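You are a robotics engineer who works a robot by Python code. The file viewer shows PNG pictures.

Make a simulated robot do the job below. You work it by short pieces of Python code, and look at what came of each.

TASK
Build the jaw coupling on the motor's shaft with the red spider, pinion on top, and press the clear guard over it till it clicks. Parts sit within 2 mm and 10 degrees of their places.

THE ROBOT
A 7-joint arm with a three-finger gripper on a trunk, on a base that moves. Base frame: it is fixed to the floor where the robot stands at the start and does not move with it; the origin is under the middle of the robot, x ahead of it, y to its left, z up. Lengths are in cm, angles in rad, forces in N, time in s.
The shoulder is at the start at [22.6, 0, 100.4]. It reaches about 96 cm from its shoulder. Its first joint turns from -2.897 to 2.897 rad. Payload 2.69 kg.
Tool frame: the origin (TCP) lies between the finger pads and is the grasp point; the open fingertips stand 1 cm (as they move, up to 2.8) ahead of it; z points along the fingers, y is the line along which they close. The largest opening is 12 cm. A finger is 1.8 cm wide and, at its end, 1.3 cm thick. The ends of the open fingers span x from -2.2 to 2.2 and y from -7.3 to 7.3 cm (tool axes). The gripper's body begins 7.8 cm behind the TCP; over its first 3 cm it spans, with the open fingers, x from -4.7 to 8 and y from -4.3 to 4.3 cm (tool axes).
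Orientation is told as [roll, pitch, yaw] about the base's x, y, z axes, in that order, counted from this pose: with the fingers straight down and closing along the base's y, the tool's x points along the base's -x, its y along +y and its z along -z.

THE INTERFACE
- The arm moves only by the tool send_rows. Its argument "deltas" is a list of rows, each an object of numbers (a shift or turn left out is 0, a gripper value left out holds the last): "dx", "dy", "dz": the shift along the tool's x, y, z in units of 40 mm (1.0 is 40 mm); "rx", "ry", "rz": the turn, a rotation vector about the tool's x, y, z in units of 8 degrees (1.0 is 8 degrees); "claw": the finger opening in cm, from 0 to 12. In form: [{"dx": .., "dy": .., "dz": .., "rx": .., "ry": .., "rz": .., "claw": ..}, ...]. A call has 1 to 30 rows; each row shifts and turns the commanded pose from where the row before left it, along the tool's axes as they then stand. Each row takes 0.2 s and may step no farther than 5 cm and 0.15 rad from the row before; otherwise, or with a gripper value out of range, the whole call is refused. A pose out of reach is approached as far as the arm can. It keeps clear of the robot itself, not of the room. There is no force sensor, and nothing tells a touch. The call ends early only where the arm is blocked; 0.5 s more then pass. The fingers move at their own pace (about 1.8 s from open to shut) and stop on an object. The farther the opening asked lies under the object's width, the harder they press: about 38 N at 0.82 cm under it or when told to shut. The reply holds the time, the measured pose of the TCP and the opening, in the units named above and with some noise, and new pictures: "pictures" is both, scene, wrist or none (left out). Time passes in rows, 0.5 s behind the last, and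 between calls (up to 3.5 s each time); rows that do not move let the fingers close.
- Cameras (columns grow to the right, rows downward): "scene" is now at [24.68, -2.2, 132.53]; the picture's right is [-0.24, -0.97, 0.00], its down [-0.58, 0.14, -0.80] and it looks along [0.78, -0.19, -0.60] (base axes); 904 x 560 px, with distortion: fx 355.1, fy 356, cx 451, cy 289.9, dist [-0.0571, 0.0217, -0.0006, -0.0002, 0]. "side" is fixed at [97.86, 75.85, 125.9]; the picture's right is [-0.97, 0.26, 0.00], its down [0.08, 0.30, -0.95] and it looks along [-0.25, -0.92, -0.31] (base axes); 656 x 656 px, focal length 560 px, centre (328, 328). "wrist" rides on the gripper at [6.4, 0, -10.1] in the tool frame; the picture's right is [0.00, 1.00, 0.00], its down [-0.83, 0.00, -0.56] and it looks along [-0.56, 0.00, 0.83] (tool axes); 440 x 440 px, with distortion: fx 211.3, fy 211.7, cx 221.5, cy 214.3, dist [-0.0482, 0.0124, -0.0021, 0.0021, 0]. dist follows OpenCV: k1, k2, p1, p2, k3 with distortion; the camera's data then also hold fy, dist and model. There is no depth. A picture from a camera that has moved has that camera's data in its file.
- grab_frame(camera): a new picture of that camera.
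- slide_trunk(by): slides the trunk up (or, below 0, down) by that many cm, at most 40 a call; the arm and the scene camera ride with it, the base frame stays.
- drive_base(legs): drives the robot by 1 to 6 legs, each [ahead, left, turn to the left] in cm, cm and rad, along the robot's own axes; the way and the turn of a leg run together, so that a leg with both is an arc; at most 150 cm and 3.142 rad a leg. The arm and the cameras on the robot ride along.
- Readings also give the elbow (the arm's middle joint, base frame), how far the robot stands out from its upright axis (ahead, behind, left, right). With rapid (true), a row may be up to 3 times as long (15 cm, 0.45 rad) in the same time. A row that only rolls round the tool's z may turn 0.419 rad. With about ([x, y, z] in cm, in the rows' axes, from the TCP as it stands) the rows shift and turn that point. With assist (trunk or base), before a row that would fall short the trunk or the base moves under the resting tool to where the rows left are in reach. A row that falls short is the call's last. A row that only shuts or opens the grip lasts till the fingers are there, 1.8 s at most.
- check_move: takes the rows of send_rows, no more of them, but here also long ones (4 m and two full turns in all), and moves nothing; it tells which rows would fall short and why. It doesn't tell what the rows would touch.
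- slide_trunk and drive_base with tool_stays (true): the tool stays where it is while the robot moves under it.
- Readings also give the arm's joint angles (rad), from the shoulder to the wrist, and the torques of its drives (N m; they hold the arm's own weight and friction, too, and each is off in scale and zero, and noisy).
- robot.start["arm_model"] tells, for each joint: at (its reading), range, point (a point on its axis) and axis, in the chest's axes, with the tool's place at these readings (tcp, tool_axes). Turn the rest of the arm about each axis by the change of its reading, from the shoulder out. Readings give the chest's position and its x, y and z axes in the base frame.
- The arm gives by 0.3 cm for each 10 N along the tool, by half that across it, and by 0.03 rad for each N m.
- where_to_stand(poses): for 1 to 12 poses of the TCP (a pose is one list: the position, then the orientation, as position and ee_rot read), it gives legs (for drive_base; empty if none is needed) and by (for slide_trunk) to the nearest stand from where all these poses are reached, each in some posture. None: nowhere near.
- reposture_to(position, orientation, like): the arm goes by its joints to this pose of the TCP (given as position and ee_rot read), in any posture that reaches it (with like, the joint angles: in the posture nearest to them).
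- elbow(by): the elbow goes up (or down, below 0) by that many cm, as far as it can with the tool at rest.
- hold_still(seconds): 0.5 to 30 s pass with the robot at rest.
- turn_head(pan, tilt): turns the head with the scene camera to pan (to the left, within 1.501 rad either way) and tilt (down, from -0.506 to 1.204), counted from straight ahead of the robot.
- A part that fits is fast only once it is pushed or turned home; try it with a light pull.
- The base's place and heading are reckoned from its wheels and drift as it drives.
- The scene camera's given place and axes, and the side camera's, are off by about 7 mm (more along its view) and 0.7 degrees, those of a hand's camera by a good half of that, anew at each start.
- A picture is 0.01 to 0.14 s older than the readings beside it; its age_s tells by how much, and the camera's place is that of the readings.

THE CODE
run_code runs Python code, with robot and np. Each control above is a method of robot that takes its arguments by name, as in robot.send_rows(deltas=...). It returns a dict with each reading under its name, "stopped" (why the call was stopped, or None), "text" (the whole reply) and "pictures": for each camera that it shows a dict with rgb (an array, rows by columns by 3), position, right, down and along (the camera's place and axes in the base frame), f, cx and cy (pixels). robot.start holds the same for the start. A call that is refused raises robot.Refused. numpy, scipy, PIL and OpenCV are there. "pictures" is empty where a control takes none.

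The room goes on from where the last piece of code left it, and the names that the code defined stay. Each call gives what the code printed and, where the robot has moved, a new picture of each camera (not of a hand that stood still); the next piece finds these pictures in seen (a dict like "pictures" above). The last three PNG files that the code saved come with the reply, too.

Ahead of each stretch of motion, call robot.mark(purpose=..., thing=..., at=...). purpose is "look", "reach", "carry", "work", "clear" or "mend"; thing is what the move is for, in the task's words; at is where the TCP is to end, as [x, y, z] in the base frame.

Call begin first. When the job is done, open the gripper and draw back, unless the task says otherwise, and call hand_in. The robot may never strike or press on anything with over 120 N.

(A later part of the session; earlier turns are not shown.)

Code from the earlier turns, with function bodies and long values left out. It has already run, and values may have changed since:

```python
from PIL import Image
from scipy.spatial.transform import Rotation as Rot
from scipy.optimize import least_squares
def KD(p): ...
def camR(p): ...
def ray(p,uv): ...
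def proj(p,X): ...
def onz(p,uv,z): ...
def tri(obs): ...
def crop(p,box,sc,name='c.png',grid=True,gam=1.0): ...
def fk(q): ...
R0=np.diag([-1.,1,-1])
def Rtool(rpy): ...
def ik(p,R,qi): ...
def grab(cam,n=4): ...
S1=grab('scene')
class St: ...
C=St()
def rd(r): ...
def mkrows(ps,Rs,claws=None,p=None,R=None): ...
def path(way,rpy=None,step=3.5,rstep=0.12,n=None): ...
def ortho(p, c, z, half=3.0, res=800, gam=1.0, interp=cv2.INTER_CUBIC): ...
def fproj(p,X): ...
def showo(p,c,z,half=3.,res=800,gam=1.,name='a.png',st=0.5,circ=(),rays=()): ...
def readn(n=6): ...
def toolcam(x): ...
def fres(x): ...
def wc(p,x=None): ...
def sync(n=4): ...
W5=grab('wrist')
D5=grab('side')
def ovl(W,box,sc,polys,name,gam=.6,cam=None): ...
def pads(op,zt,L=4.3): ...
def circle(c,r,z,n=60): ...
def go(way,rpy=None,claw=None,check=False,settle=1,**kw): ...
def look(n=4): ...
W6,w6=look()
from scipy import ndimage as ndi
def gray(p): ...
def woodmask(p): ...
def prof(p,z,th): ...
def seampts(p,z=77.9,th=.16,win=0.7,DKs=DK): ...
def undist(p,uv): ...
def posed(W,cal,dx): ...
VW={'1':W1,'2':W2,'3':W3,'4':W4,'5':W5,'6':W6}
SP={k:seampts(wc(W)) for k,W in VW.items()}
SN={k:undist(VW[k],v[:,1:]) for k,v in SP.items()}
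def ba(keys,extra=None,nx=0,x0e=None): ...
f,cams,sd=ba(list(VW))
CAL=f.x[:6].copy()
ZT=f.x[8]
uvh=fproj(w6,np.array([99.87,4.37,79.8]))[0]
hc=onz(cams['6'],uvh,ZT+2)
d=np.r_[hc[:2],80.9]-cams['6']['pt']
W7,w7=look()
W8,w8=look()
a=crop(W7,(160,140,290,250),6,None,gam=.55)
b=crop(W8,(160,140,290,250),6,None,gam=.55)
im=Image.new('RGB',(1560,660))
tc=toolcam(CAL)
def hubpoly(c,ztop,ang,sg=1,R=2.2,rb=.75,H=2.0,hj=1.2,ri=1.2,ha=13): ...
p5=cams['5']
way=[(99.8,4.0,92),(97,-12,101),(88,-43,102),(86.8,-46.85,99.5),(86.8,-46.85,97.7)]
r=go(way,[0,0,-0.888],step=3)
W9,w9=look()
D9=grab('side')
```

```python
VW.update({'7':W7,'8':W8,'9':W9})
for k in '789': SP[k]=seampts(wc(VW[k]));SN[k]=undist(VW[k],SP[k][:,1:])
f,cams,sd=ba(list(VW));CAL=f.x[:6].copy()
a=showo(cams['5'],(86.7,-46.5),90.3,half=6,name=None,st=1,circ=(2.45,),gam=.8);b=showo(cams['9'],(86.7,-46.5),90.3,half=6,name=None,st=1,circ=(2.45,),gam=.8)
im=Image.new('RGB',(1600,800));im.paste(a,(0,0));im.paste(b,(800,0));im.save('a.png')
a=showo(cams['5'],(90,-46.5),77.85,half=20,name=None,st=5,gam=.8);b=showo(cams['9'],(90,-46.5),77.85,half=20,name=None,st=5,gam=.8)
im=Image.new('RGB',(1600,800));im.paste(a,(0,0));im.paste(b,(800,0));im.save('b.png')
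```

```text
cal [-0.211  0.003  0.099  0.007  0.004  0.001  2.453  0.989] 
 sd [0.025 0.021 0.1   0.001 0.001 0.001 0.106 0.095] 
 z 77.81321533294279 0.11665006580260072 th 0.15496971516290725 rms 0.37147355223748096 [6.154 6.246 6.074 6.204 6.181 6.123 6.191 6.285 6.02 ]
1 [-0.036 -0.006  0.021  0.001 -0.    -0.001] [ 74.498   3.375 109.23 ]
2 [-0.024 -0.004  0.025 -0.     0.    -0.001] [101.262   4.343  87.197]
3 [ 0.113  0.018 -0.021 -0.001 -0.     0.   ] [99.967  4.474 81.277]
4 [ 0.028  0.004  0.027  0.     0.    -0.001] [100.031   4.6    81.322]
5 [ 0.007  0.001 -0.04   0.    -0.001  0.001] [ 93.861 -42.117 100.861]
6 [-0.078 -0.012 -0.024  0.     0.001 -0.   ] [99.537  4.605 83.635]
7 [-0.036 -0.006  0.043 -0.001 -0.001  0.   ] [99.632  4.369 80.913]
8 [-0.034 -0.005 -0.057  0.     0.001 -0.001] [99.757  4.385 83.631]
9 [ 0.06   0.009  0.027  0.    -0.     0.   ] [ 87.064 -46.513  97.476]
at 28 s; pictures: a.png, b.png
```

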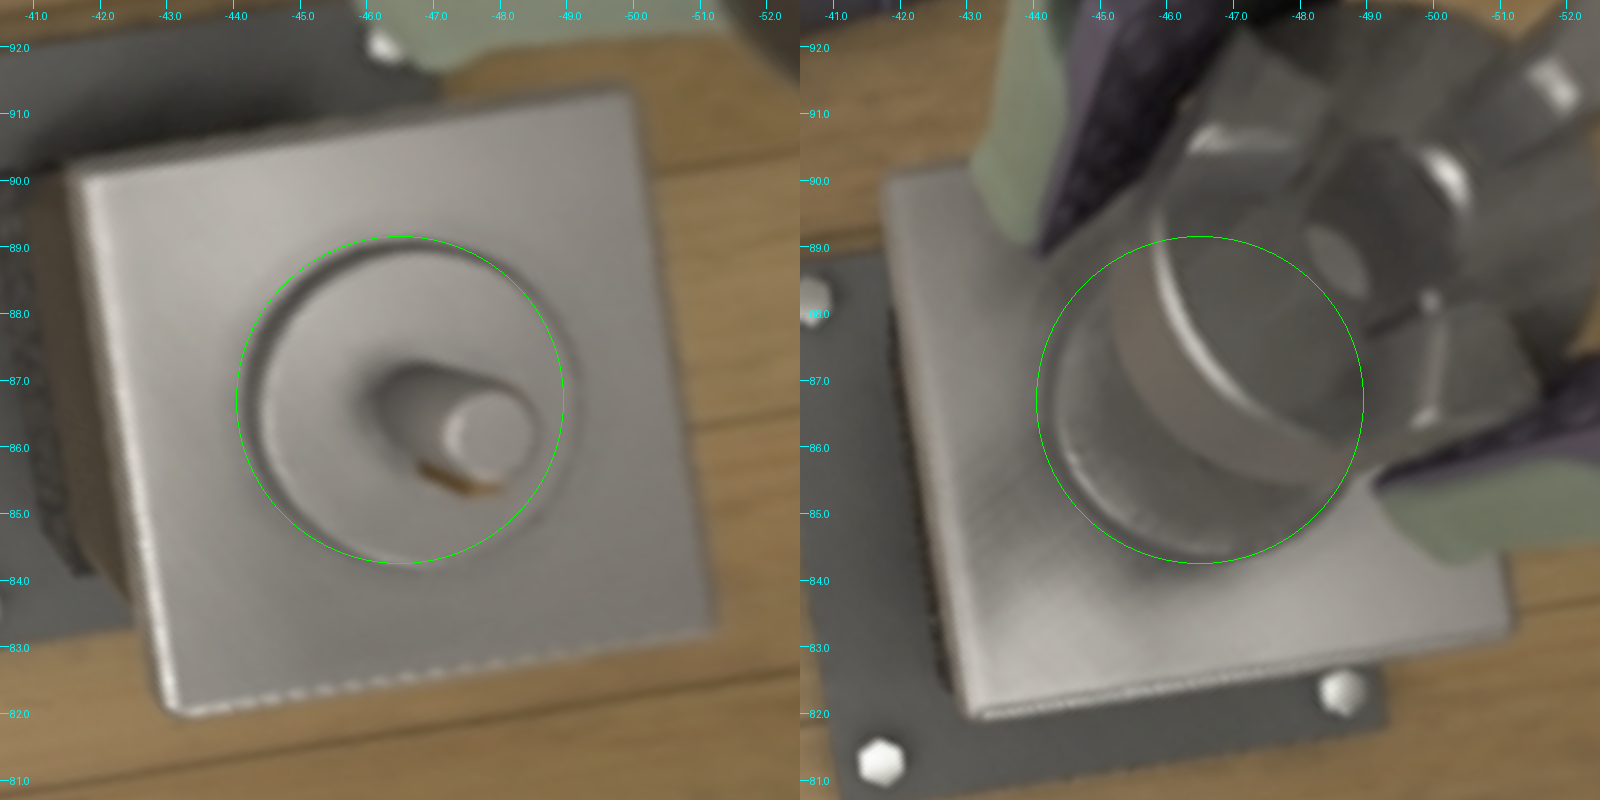

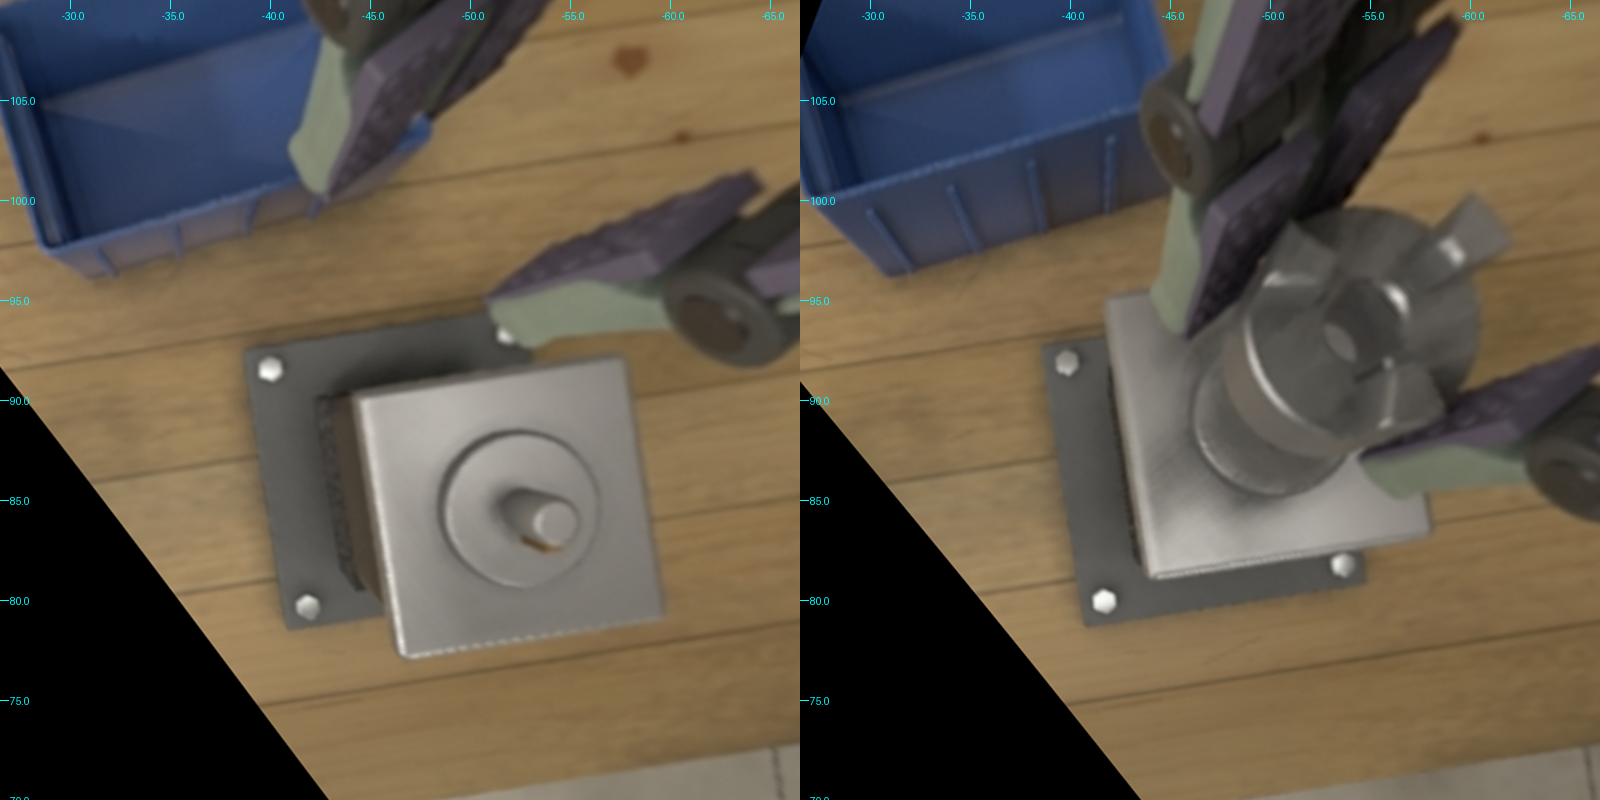

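```python
AXIS=np.array([86.64,-46.53]);ZP=90.3
def keypoly(c,ang,z0,z1,w=.45,r0=.66,r1=.95):
    a=np.radians(ang);e=np.array([np.cos(a),np.sin(a)]);n=np.array([-e[1],e[0]]);o=[]
    Q=[c+r0*e+w/2*n,c+r1*e+w/2*n,c+r1*e-w/2*n,c+r0*e-w/2*n]
    for z in(z0,z1): o.append(([(*q,z) for q in Q],(0,255,255)))
    for q in Q[1:3]: o.append(([(*q,z0),(*q,z1)],(0,255,255)))
    return o
G=(0,255,0)
M=[(circle(AXIS,.7,92.8),G),(circle(AXIS,.7,90.7),G),(circle(AXIS,2.33,90.7),G),(circle(AXIS,2.33,90.3),(255,255,0))]
a=ovl(W5,(105,112,165,172),13,M+keypoly(AXIS,189,90.7,92.4),None,cam=cams['5'],gam=.8)
b=crop(W5,(105,112,165,172),13,None,gam=.8)
im=Image.new('RGB',(1560,780));im.paste(a,(0,0));im.paste(b,(780,0));im.save('a.png')
# scene view, shifted onto the plate's corners
Pc=np.array([onz(S1,uv,ZP) for uv in((650,394.3),(617.7,351.6),(598.8,405.2))]);print(Pc,np.degrees(np.arctan2(*(Pc[1]-Pc[0])[1::-1])))
cS=(Pc[1,:2]+Pc[2,:2])/2;print(cS)
M=[(circle(cS,.7,92.8),G),(circle(cS,.7,90.7),G),(circle(cS,2.33,90.7),G)]
a=ovl(S1,(590,352,630,392),19,M+keypoly(cS,189,90.7,92.4),None,cam=S1,gam=.8);b=crop(S1,(590,352,630,392),19,None,gam=.8)
im=Image.new('RGB',(1520,760));im.paste(a,(0,0));im.paste(b,(760,0));im.save('b.png')
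```

```text
[[ 84.8   -51.684  90.3  ]
 [ 93.253 -50.482  90.3  ]
 [ 83.529 -43.517  90.3  ]] 8.08937138427789
[ 88.391 -47.   ]
at 28 s; pictures: a.png, b.png
```

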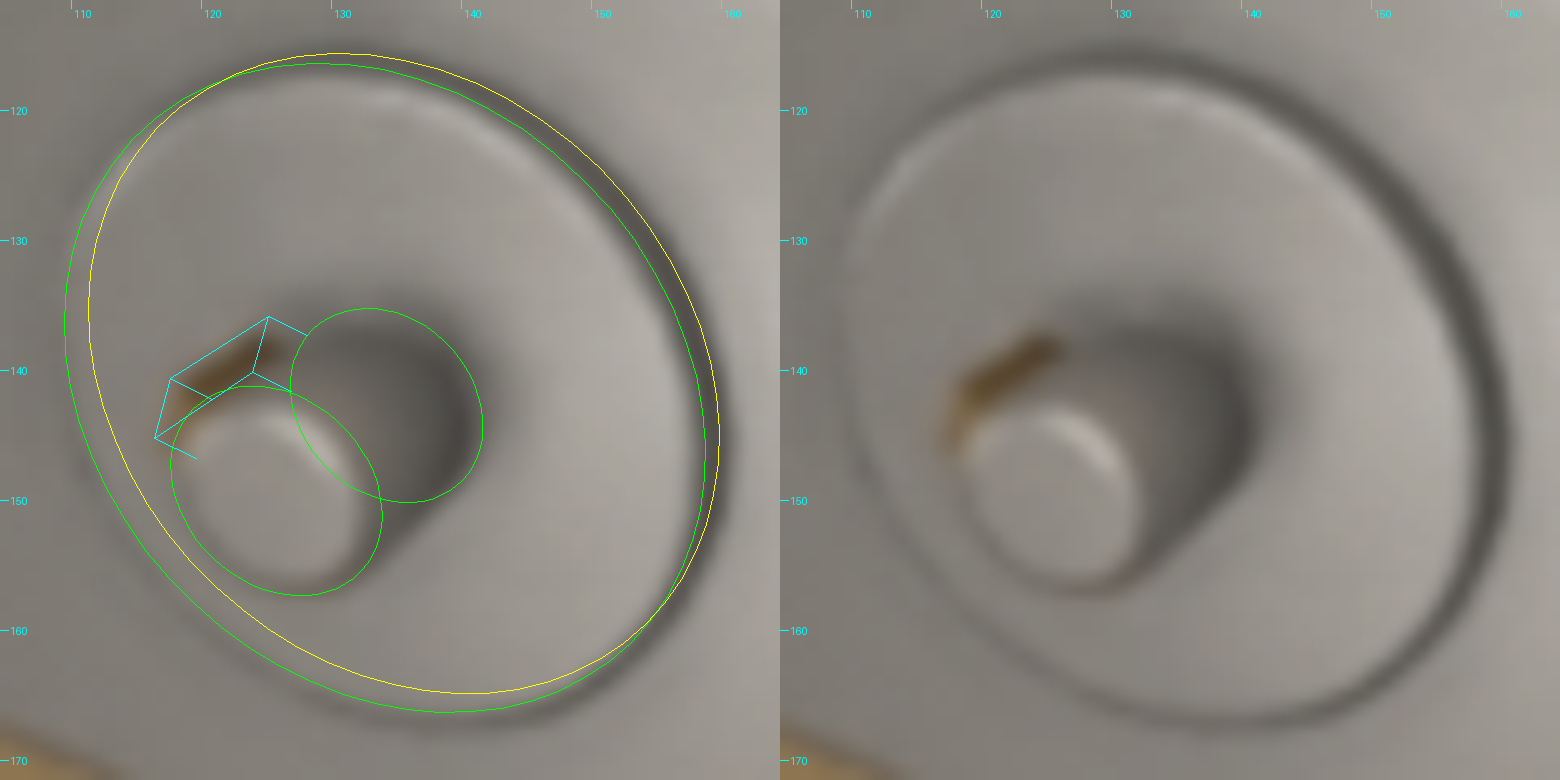

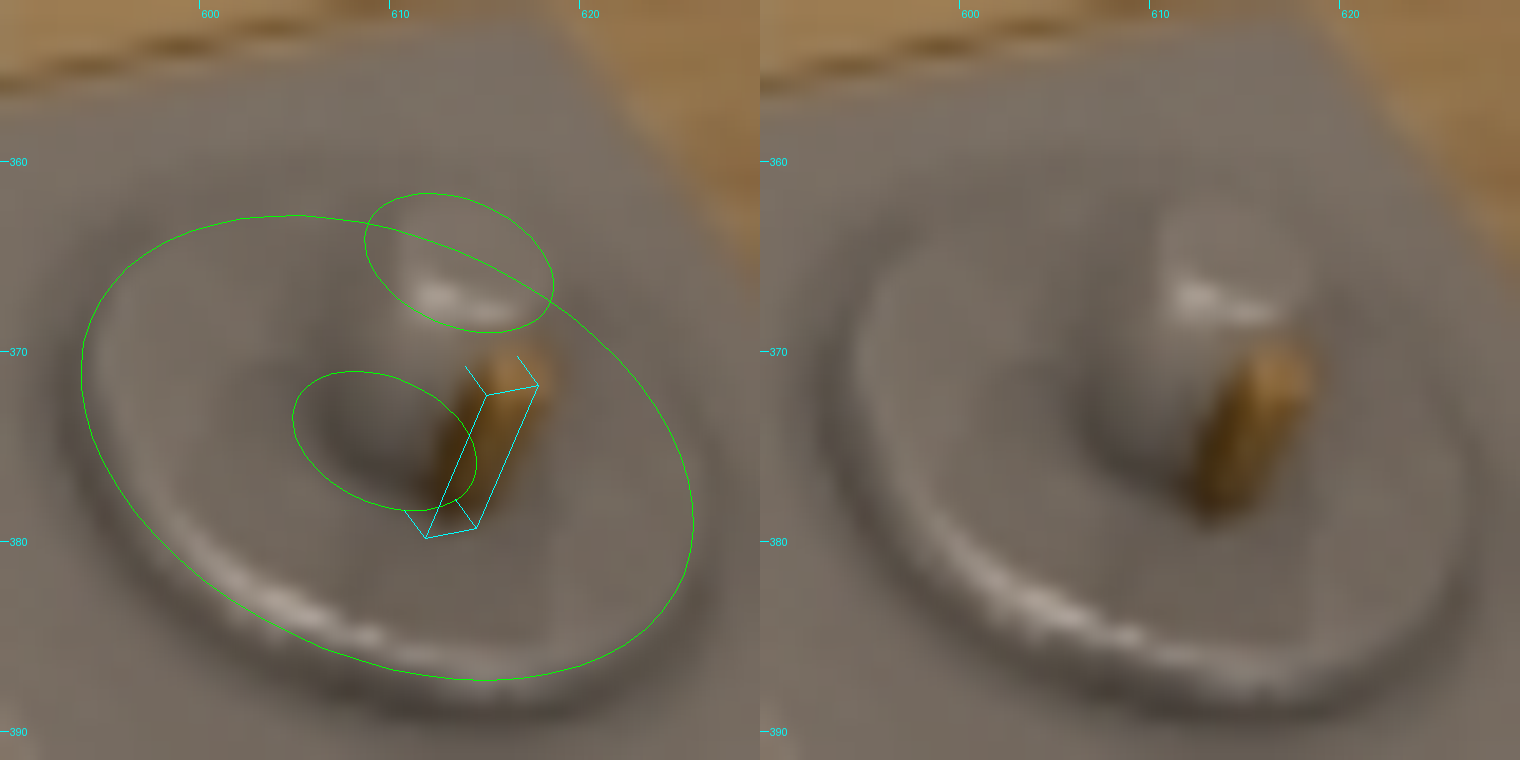

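```python
AXIS=np.array([86.63,-46.55])
def addview(k,W):
    global f,cams,sd
    VW[k]=W;SP[k]=seampts(wc(W));SN[k]=undist(W,SP[k][:,1:]) if len(SP[k]) else None
def fitview(W):
    """refine one wrist pose on the seams, with the fixed calibration"""
    sp=seampts(wc(W));z,th,dk=f.x[8],f.x[9],f.x[10:20];n=np.array([np.cos(th),np.sin(th),0])
    if len(sp)==0: return posed(W,CAL,np.zeros(6))
    sn=undist(W,sp[:,1:])
    def res(dx):
        p=posed(W,CAL,dx);D=sn@camR(p).T;s_=(z-p['position'][2])/D[:,2];X=p['position']+D*s_[:,None]
        m=np.cross(np.array([-n[1],n[0],0]),X-p['position']);m/=np.linalg.norm(m,axis=1)[:,None]
        e=(X@n-dk[sp[:,0].astype(int)])*np.abs(m@n)/s_*211
        return np.r_[dx/np.array([.07]*3+[.002]*3),np.tanh(e)/.5]
    g=least_squares(res,np.zeros(6),x_scale=[.07]*3+[.002]*3);p=posed(W,CAL,g.x)
    print(' fitted',p['pt'],Rot.from_matrix(p['Rt']@R0).as_euler('xyz'),len(sp),g.x);return p
def platepoly(c=None,hw=4.2,z=90.3):
    c=AXIS if c is None else c;a=.156;e=np.array([np.cos(a),np.sin(a)]);n=np.array([-e[1],e[0]])
    return [([(*(c+hw*(i*e+j*n)),z) for i,j in((1,1),(1,-1),(-1,-1),(-1,1),(1,1))],G),(circle(c,2.36,z),G)]
r=go([C.p+[-0.43,-0.04,-1.05]],n=3,settle=2)
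W10,w10=look();p10=fitview(W10);D10=grab('side')
a=ovl(W9,(145,70,305,200),5,platepoly(),None,cam=cams['9'],gam=.8);b=ovl(W10,(145,70,305,200),5,platepoly(),None,cam=p10,gam=.8)
im=Image.new('RGB',(1600,650));im.paste(a,(0,0));im.paste(b,(800,0));im.save('a.png')
crop(D10,(200,280,260,330),16,'b.png',gam=.8)
```

```text
t 29.0 pos [86.56, -46.64, 96.42] rot [0.004, 0.001, -0.886] open 4.31 stopped None 
 q [1.883, 1.873, -1.257, 1.908, 1.969, -1.751, 1.182] tau [0.2, 14.72, 10.07, -3.07, 0.01, 0.13, 0.08] elbow [52.07, -53.92, 112.37] chest [43.01, -21.4, 100.43]
 cmd [ 86.37 -46.89  96.65] err [ 0.19  0.25 -0.23]
 cam-derived [ 86.504 -46.825  96.467] [ 0.     0.002 -0.882] off [ 0.134  0.065 -0.183]
 fitted [ 86.582 -46.813  96.511] [ 0.002  0.002 -0.883] 29 [ 0.078  0.012  0.044  0.001 -0.002 -0.001]
at 29 s; pictures: scene, wrist, side, a.png, b.png
```

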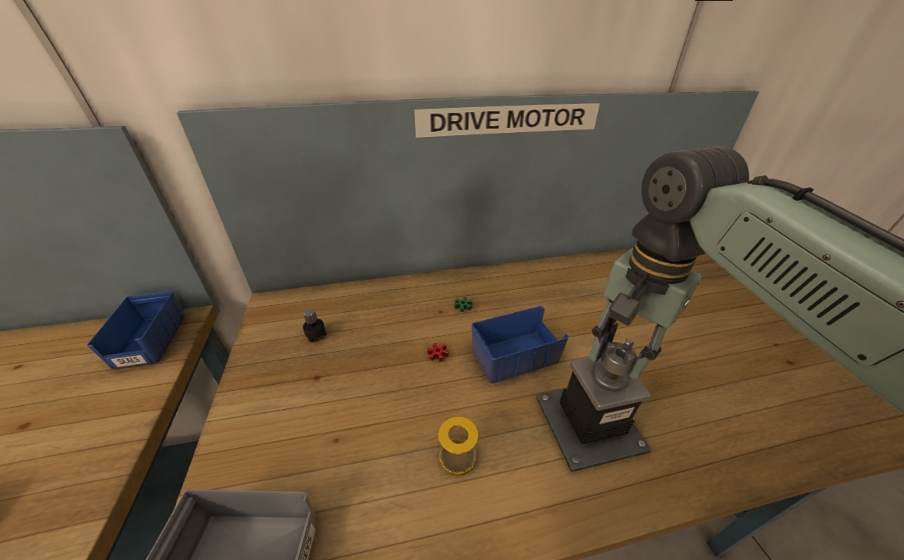

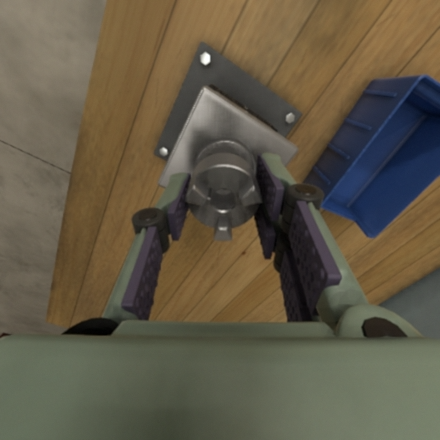

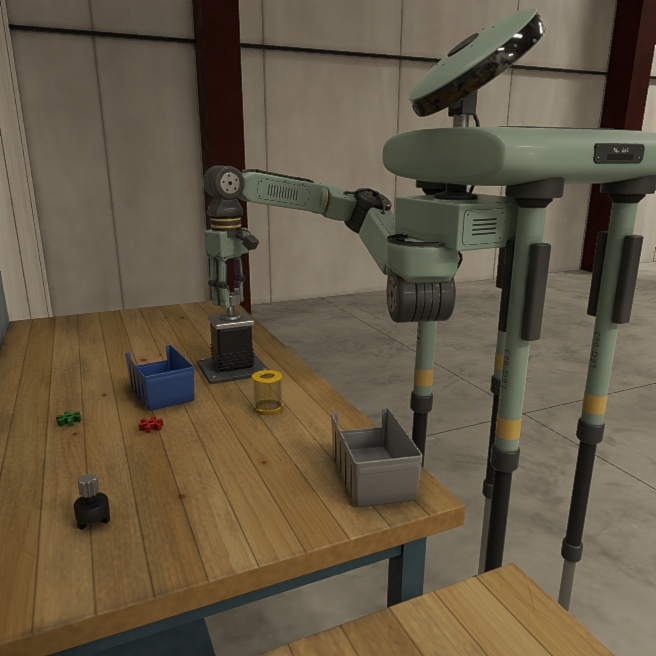

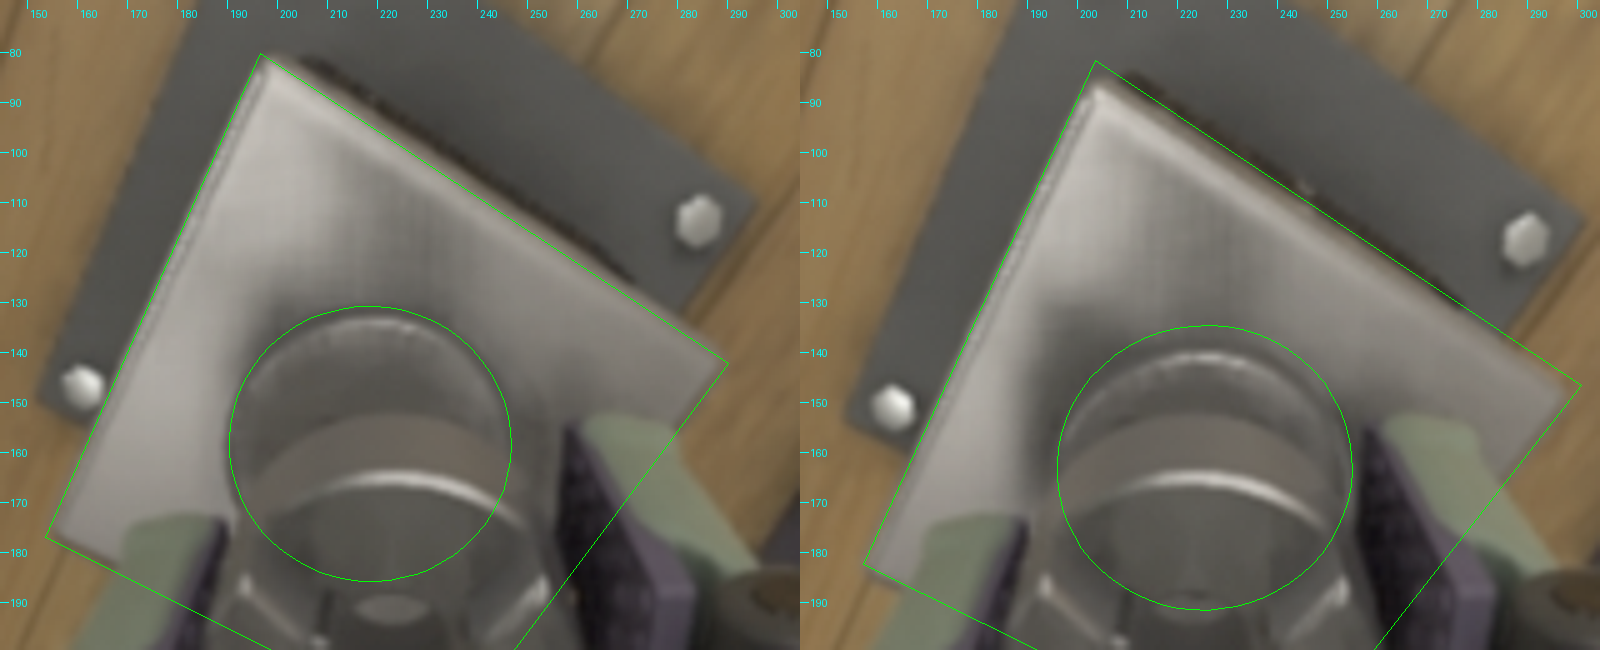

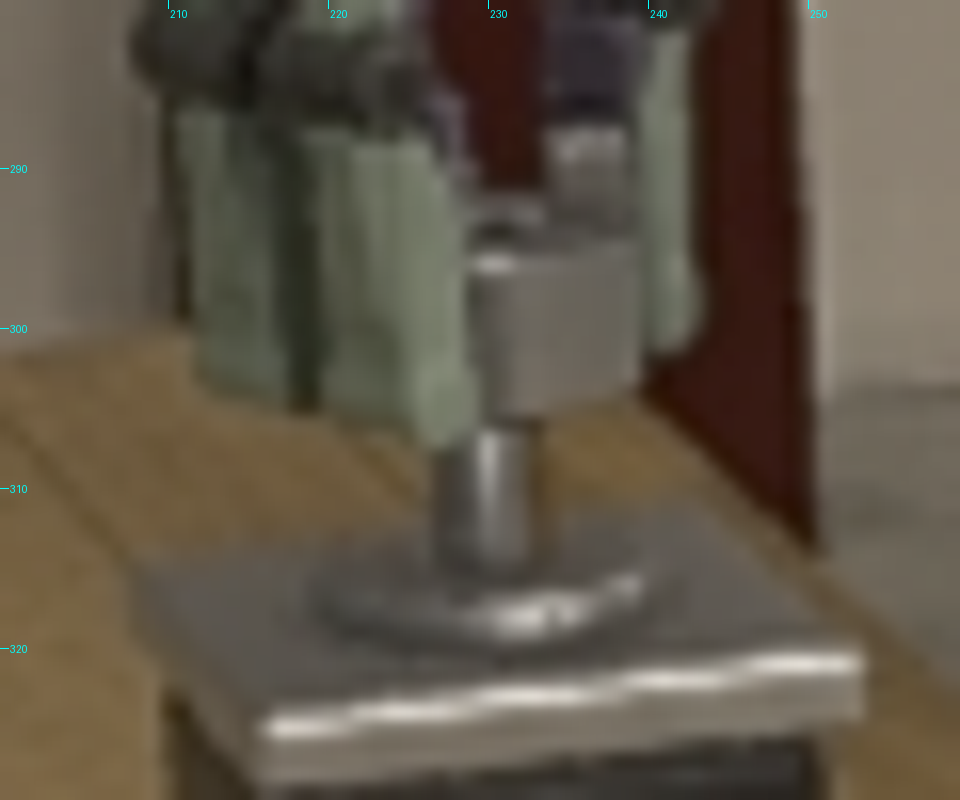

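```python
e_=np.array([np.cos(.156),np.sin(.156)]);n_=np.array([-e_[1],e_[0]])
def bolt(p,uv0,r=6):
    g=gray(p);u0,v0=int(round(uv0[0])),int(round(uv0[1]));s_=g[v0-r:v0+r+1,u0-r:u0+r+1];bg=np.percentile(s_,25)
    w=np.clip((s_-bg*1.15)/(bg*.35),0,1);yy,xx=np.mgrid[-r:r+1,-r:r+1];w*=(xx**2+yy**2<=r*r)
    return np.array([u0+(w*xx).sum()/w.sum(),v0+(w*yy).sum()/w.sum()])
def satedge(p,c,side,s_list,z=90.3,hw=4.15):
    """silhouette of the plate against wood or dark, as offset from its nominal place"""
    out=[];e,n={0:(e_,n_),1:(n_,e_),2:(-e_,n_),3:(-n_,e_)}[side];dd=np.linspace(-.6,.6,61)
    b=ndi.gaussian_filter(p['rgb'][...,2].astype(float),.5)
    for s_ in s_list:
        X=c+(hw+dd)[:,None,None]*e+(s_+np.linspace(-.2,.2,5))[None,:,None]*n
        X=np.concatenate([X,np.full(X.shape[:2]+(1,),z)],-1).reshape(-1,3)
        I=ndi.map_coordinates(b,fproj(p,X).T[::-1],order=3).reshape(61,5).mean(1);g=-np.gradient(I);i=g[3:-3].argmax()+3
        w=np.clip(g[max(0,i-6):i+7]-.5*g[i],0,None);out.append(hw+(w*dd[max(0,i-6):i+7]).sum()/w.sum())
    return np.array(out)
for nm,p in (('5',cams['5']),('9',cams['9']),('10',p10)):
    print(nm,p['pt'])
    for side,sl in ((0,[3.2,3.5,3.8]),(1,[-3.5,-2,0,2,3,3.6]),(2,[-3.6,-3,-2,0,2,3.5]),(3,[-3.7,-3.5,-3.3])): print('  ',side,satedge(p,AXIS,side,sl))
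    for i,j in((1,1),(-1,1),(-1,-1)):
        X=np.r_[AXIS+5.7*(i*e_+j*n_),79];uv=bolt(p,bolt(p,fproj(p,X)[0]));print('   bolt',onz(p,uv,79))
```

```text
5 [ 93.861 -42.117 100.861]
   0 [4.109 4.109 4.107]
   1 [4.226 4.229 4.233 4.238 4.242 4.24 ]
   2 [4.176 4.173 4.178 4.165 4.145 4.142]
   3 [4.038 4.049 4.052]
   bolt [ 91.466 -39.896  79.   ]
   bolt [ 80.018 -41.718  79.   ]
code29:6: RuntimeWarning: invalid value encountered in scalar divide
  return np.array([u0+(w*xx).sum()/w.sum(),v0+(w*yy).sum()/w.sum()])
Traceback (most recent call last):
  File "code29", line 21, in <module>
    X=np.r_[AXIS+5.7*(i*e_+j*n_),79];uv=bolt(p,bolt(p,fproj(p,X)[0]));print('   bolt',onz(p,uv,79))
                                        ~~~~^^^^^^^^^^^^^^^^^^^^^^^^^
  File "code29", line 4, in bolt
    g=gray(p);u0,v0=int(round(uv0[0])),int(round(uv0[1]));s_=g[v0-r:v0+r+1,u0-r:u0+r+1];bg=np.percentile(s_,25)
                        ~~~~~^^^^^^^^
ValueError: cannot convert float NaN to integer
at 29 s; pictures: none, as the robot has not moved
```

```python
def motorcheck(p):
    print(p['pt'])
    for side,sl in ((0,[3.2,3.5,3.8]),(1,[-3.5,-2,0,2,3,3.6]),(2,[-3.6,-3,-2,0,2,3.5]),(3,[-3.7,-3.5,-3.3])): print('  ',side,satedge(p,AXIS,side,sl))
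    for i,j in((1,1),(-1,1),(-1,-1)):
        try:
            X=np.r_[AXIS+5.7*(i*e_+j*n_),79];uv=bolt(p,bolt(p,fproj(p,X)[0]));print('   bolt',onz(p,uv,79))
        except Exception as ex: print('   bolt hidden')
motorcheck(cams['9']);motorcheck(p10)
```

```text
[ 87.064 -46.513  97.476]
   0 [4.08  4.074 4.074]
   1 [4.21  4.214 4.33  4.316 4.321 4.308]
   2 [4.172 4.186 4.191 4.186 4.187 4.181]
   3 [4.024 4.017 4.012]
   bolt [ 91.484 -39.899  79.   ]
   bolt [ 80.078 -41.779  79.   ]
   bolt [ 81.927 -53.134  79.   ]
[ 86.582 -46.813  96.511]
   0 [4.087 4.104 4.102]
   1 [3.968 3.961 4.131 4.096 4.08  4.098]
   2 [4.19  4.193 4.188 4.187 4.179 4.168]
   3 [4.235 4.225 4.218]
   bolt [ 91.535 -40.13   79.   ]
   bolt [ 80.04  -41.893  79.   ]
   bolt [ 81.836 -53.387  79.   ]
at 29 s; pictures: none, as the robot has not moved
```

```python
AXIS=np.array([86.62,-46.52])
def line(pts,rpys=None,claws=None):
    ps=[np.array(p,float) for p in pts];Rs=[C.R]*len(ps) if rpys is None else [Rtool(x) if np.ndim(x)==1 else x for x in rpys]
    r=robot.send_rows(deltas=mkrows(ps,Rs,claws));C.p,C.R=ps[-1].copy(),Rs[-1].copy();rd(r);print(' cmd',C.p,'err',C.mp-C.p);return r
robot.mark(purpose="work",thing="slide the lower hub onto the keyed shaft",at=[86.62,-46.52,93.8])
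b=C.p+[.1,.07,0]
r=line([b+[0,0,-z] for z in(.15,.3,.55,.8,1.05,1.3,1.45)])
W11,w11=look();p11=fitview(W11);D11=grab('side');motorcheck(p11)
a=crop(W10,(165,120,285,250),6,None,gam=.7);b=crop(W11,(165,120,285,250),6,None,gam=.7)
im=Image.new('RGB',(1440,780));im.paste(a,(0,0));im.paste(b,(720,0));im.save('a.png')
crop(D11,(200,280,260,330),16,'b.png',gam=.8)
```

```text
t 30.7 pos [86.65, -46.58, 95.16] rot [-0.003, 0.0, -0.89] open 4.31 stopped None 
 q [1.881, 1.855, -1.276, 1.927, 1.943, -1.735, 1.192] tau [-0.58, 14.45, 10.12, -1.88, 0.73, 0.15, 0.03] elbow [51.83, -54.06, 111.64] chest [43.01, -21.41, 100.43]
 cmd [ 86.47 -46.82  95.2 ] err [ 0.18  0.24 -0.04]
 cam-derived [ 86.691 -46.606  95.223] [-0.003  0.001 -0.883] off [0.221 0.214 0.023]
 fitted [ 86.72  -46.602  95.216] [-0.002  0.001 -0.883] 52 [ 0.029  0.005 -0.006  0.    -0.001 -0.   ]
[ 86.72  -46.602  95.216]
   0 [4.144 4.156 4.153]
   1 [4.096 4.105 4.299 4.251 4.255 4.234]
   2 [4.137 4.127 4.142 4.141 4.136 4.126]
   3 [4.138 4.127 4.121]
   bolt [ 91.53  -39.947  79.   ]
   bolt [ 80.053 -41.773  79.   ]
   bolt [ 81.84  -53.253  79.   ]
at 31 s; pictures: scene, wrist, side, a.png, b.png
```

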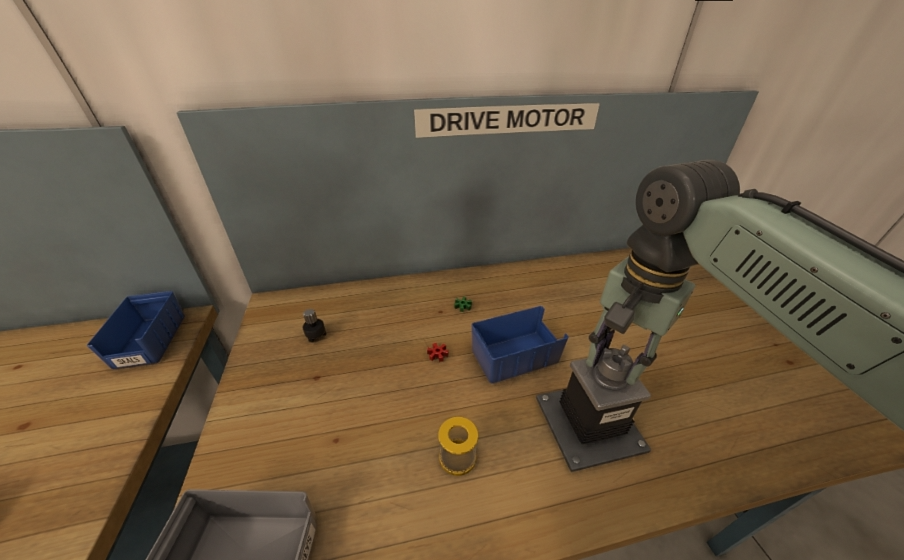

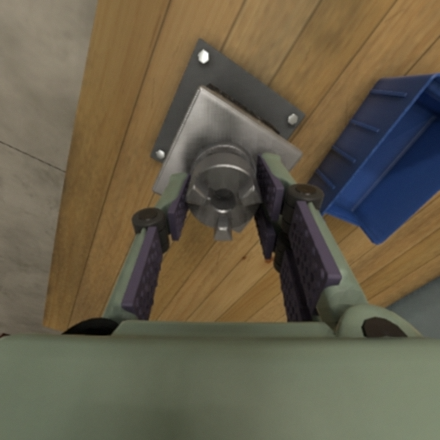

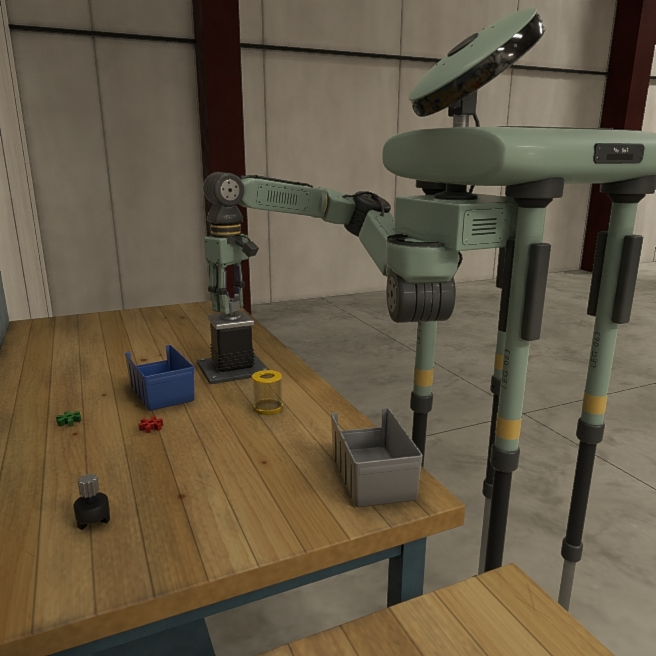

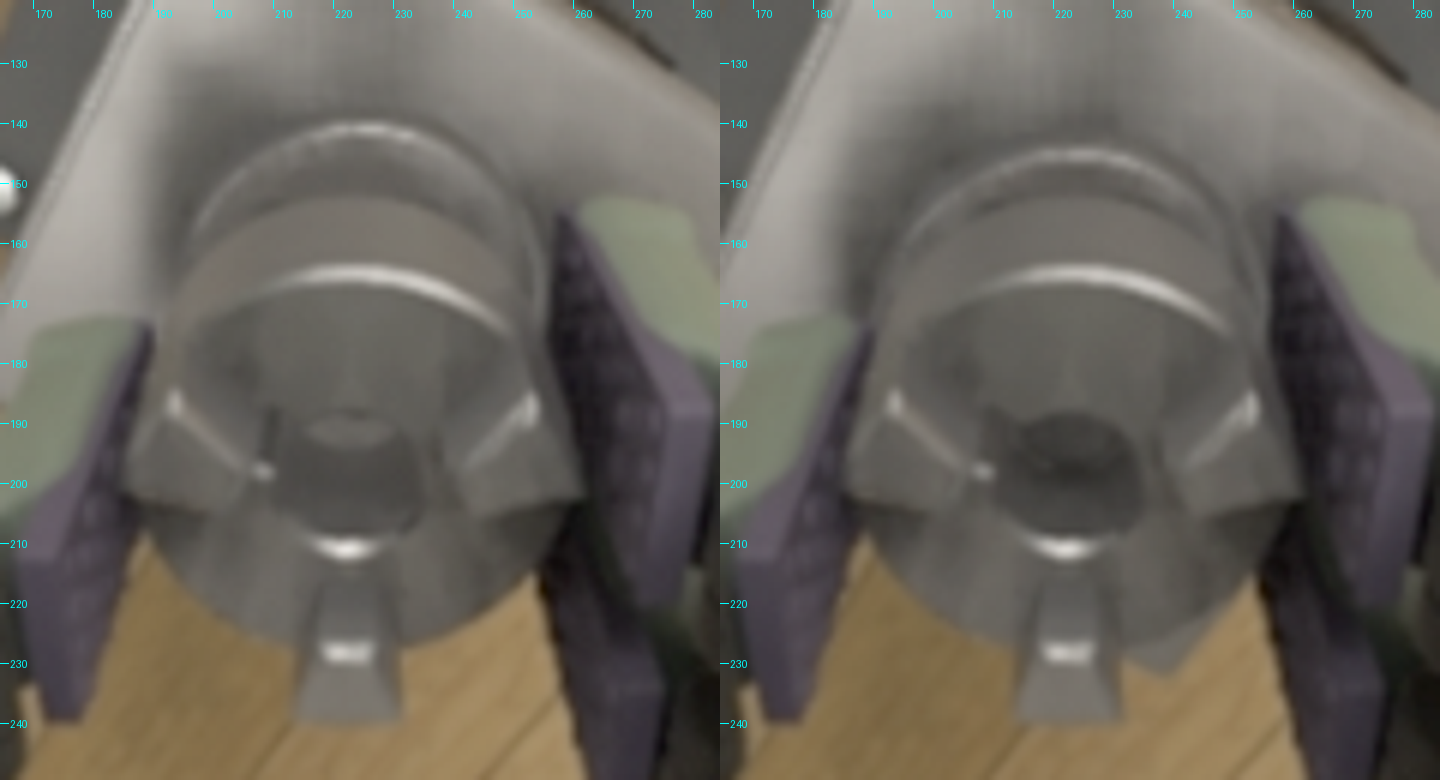

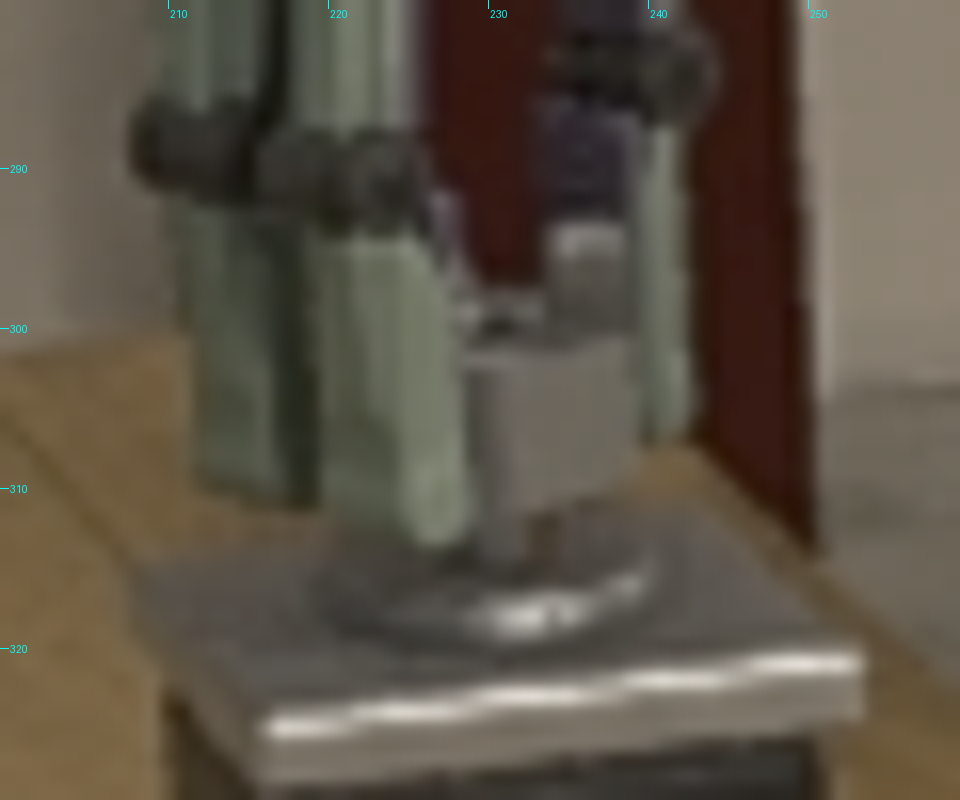

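```python
b=C.p+[0,-.1,0]
r=line([b+[0,0,-z] for z in(.15,.4,.65,.85)])
W12,w12=look();p12=fitview(W12);D12=grab('side')
a=crop(W11,(165,120,285,250),6,None,gam=.7);b=crop(W12,(165,120,285,250),6,None,gam=.7)
im=Image.new('RGB',(1440,780));im.paste(a,(0,0));im.paste(b,(720,0));im.save('a.png')
```

```text
t 31.8 pos [86.64, -46.63, 94.28] rot [0.001, 0.002, -0.887] open 4.31 stopped None 
 q [1.883, 1.84, -1.29, 1.934, 1.93, -1.726, 1.19] tau [0.46, 15.22, 10.48, -2.65, -0.23, 0.09, 0.07] elbow [51.9, -53.99, 110.99] chest [43.01, -21.39, 100.43]
 cmd [ 86.47 -46.92  94.35] err [ 0.17  0.29 -0.07]
 cam-derived [ 86.533 -46.6    94.228] [ 0.002  0.003 -0.882] off [ 0.063  0.32  -0.122]
 fitted [ 86.633 -46.584  94.29 ] [ 0.003  0.003 -0.883] 20 [ 0.1    0.016  0.062  0.001 -0.001 -0.001]
at 32 s; pictures: scene, wrist, side, a.png
```

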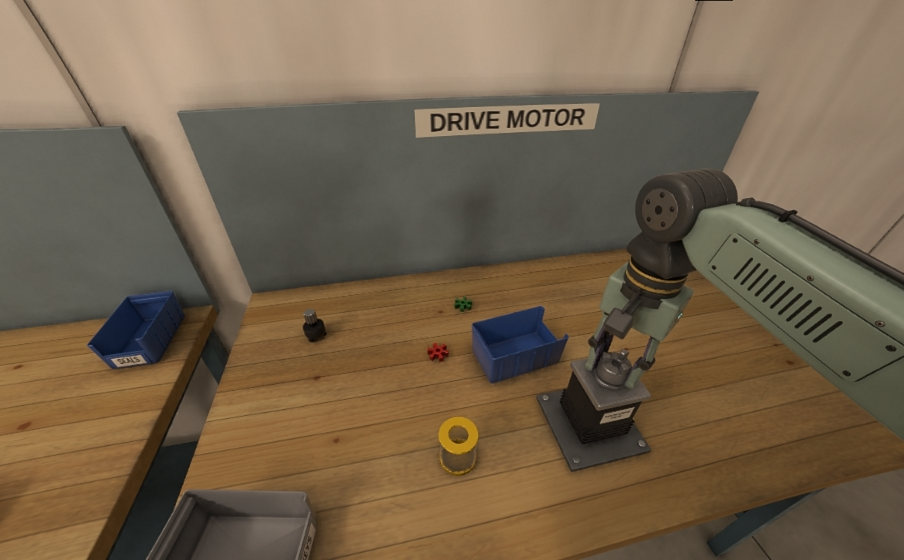

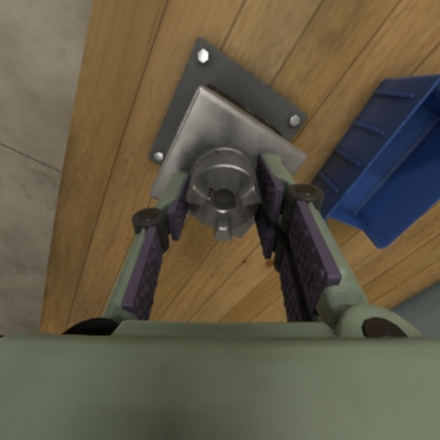

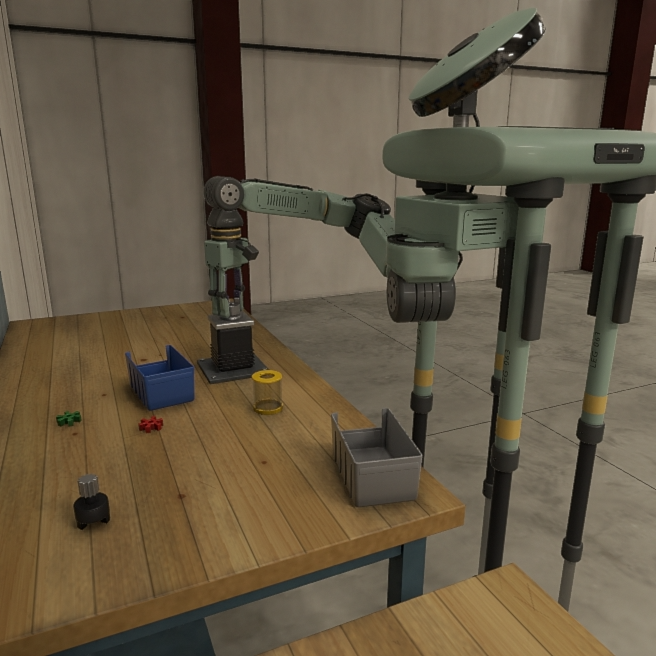

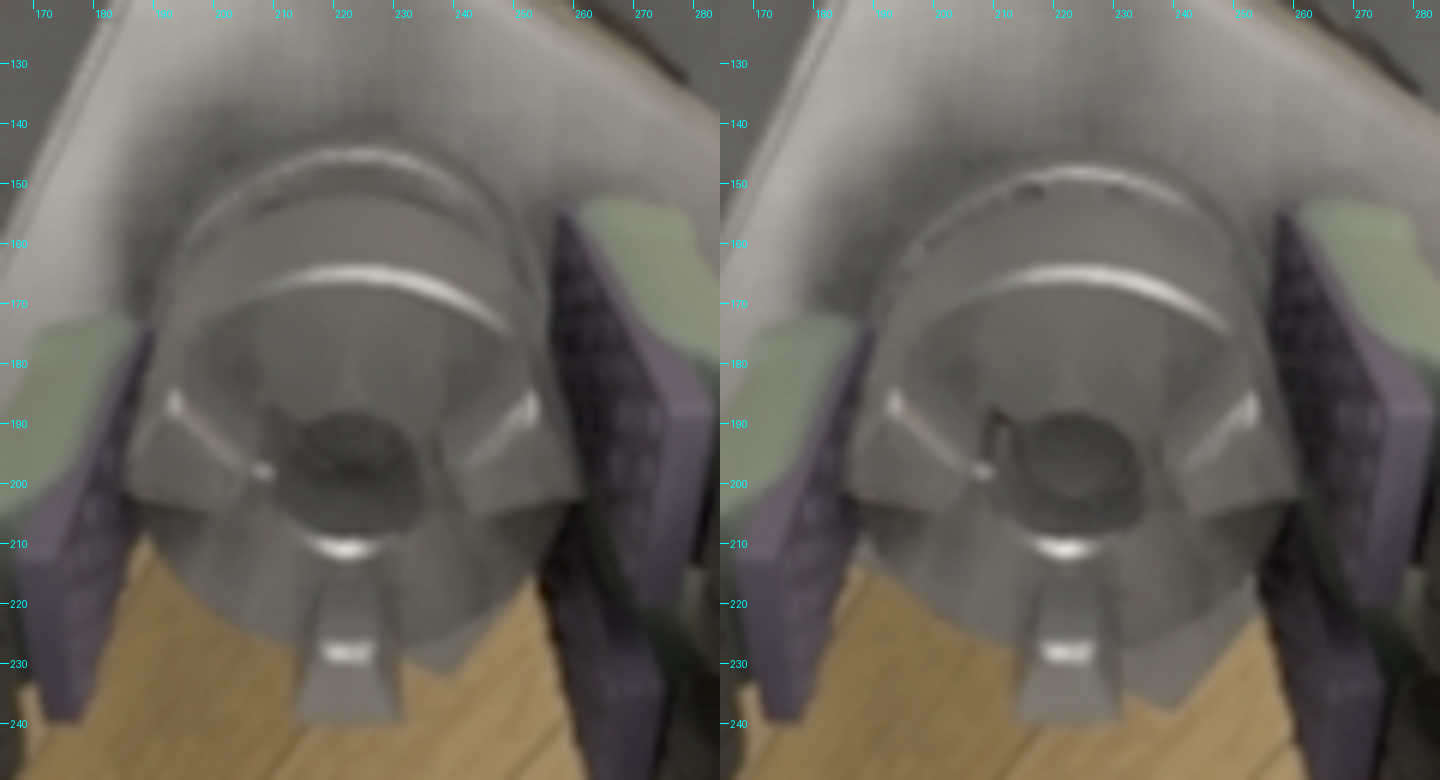

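```python
b=C.p.copy()
r=line([b+[0,0,-z] for z in(.25,.5,.75,.95)])
W13,w13=look();p13=fitview(W13);D13=grab('side')
a=crop(W12,(165,120,285,250),6,None,gam=.7);b=crop(W13,(165,120,285,250),6,None,gam=.7)
im=Image.new('RGB',(1440,780));im.paste(a,(0,0));im.paste(b,(720,0));im.save('a.png')
crop(D13,(200,280,260,330),16,'b.png',gam=.8)
```

```text
t 32.9 pos [86.58, -46.67, 93.93] rot [0.0, -0.003, -0.888] open 4.31 stopped None 
 q [1.881, 1.834, -1.295, 1.941, 1.918, -1.723, 1.196] tau [0.49, 10.64, 3.41, -0.35, 0.19, -0.38, 0.07] elbow [51.71, -54.03, 111.03] chest [42.96, -21.37, 100.46]
 cmd [ 86.47 -46.92  93.4 ] err [0.11 0.25 0.53]
 cam-derived [ 86.607 -46.708  93.964] [-0.001 -0.001 -0.884] off [0.137 0.212 0.564]
 fitted [ 86.688 -46.696  93.941] [ 0.    -0.001 -0.884] 31 [ 0.081  0.013 -0.023  0.    -0.001  0.   ]
at 33 s; pictures: scene, wrist, side, a.png, b.png
```

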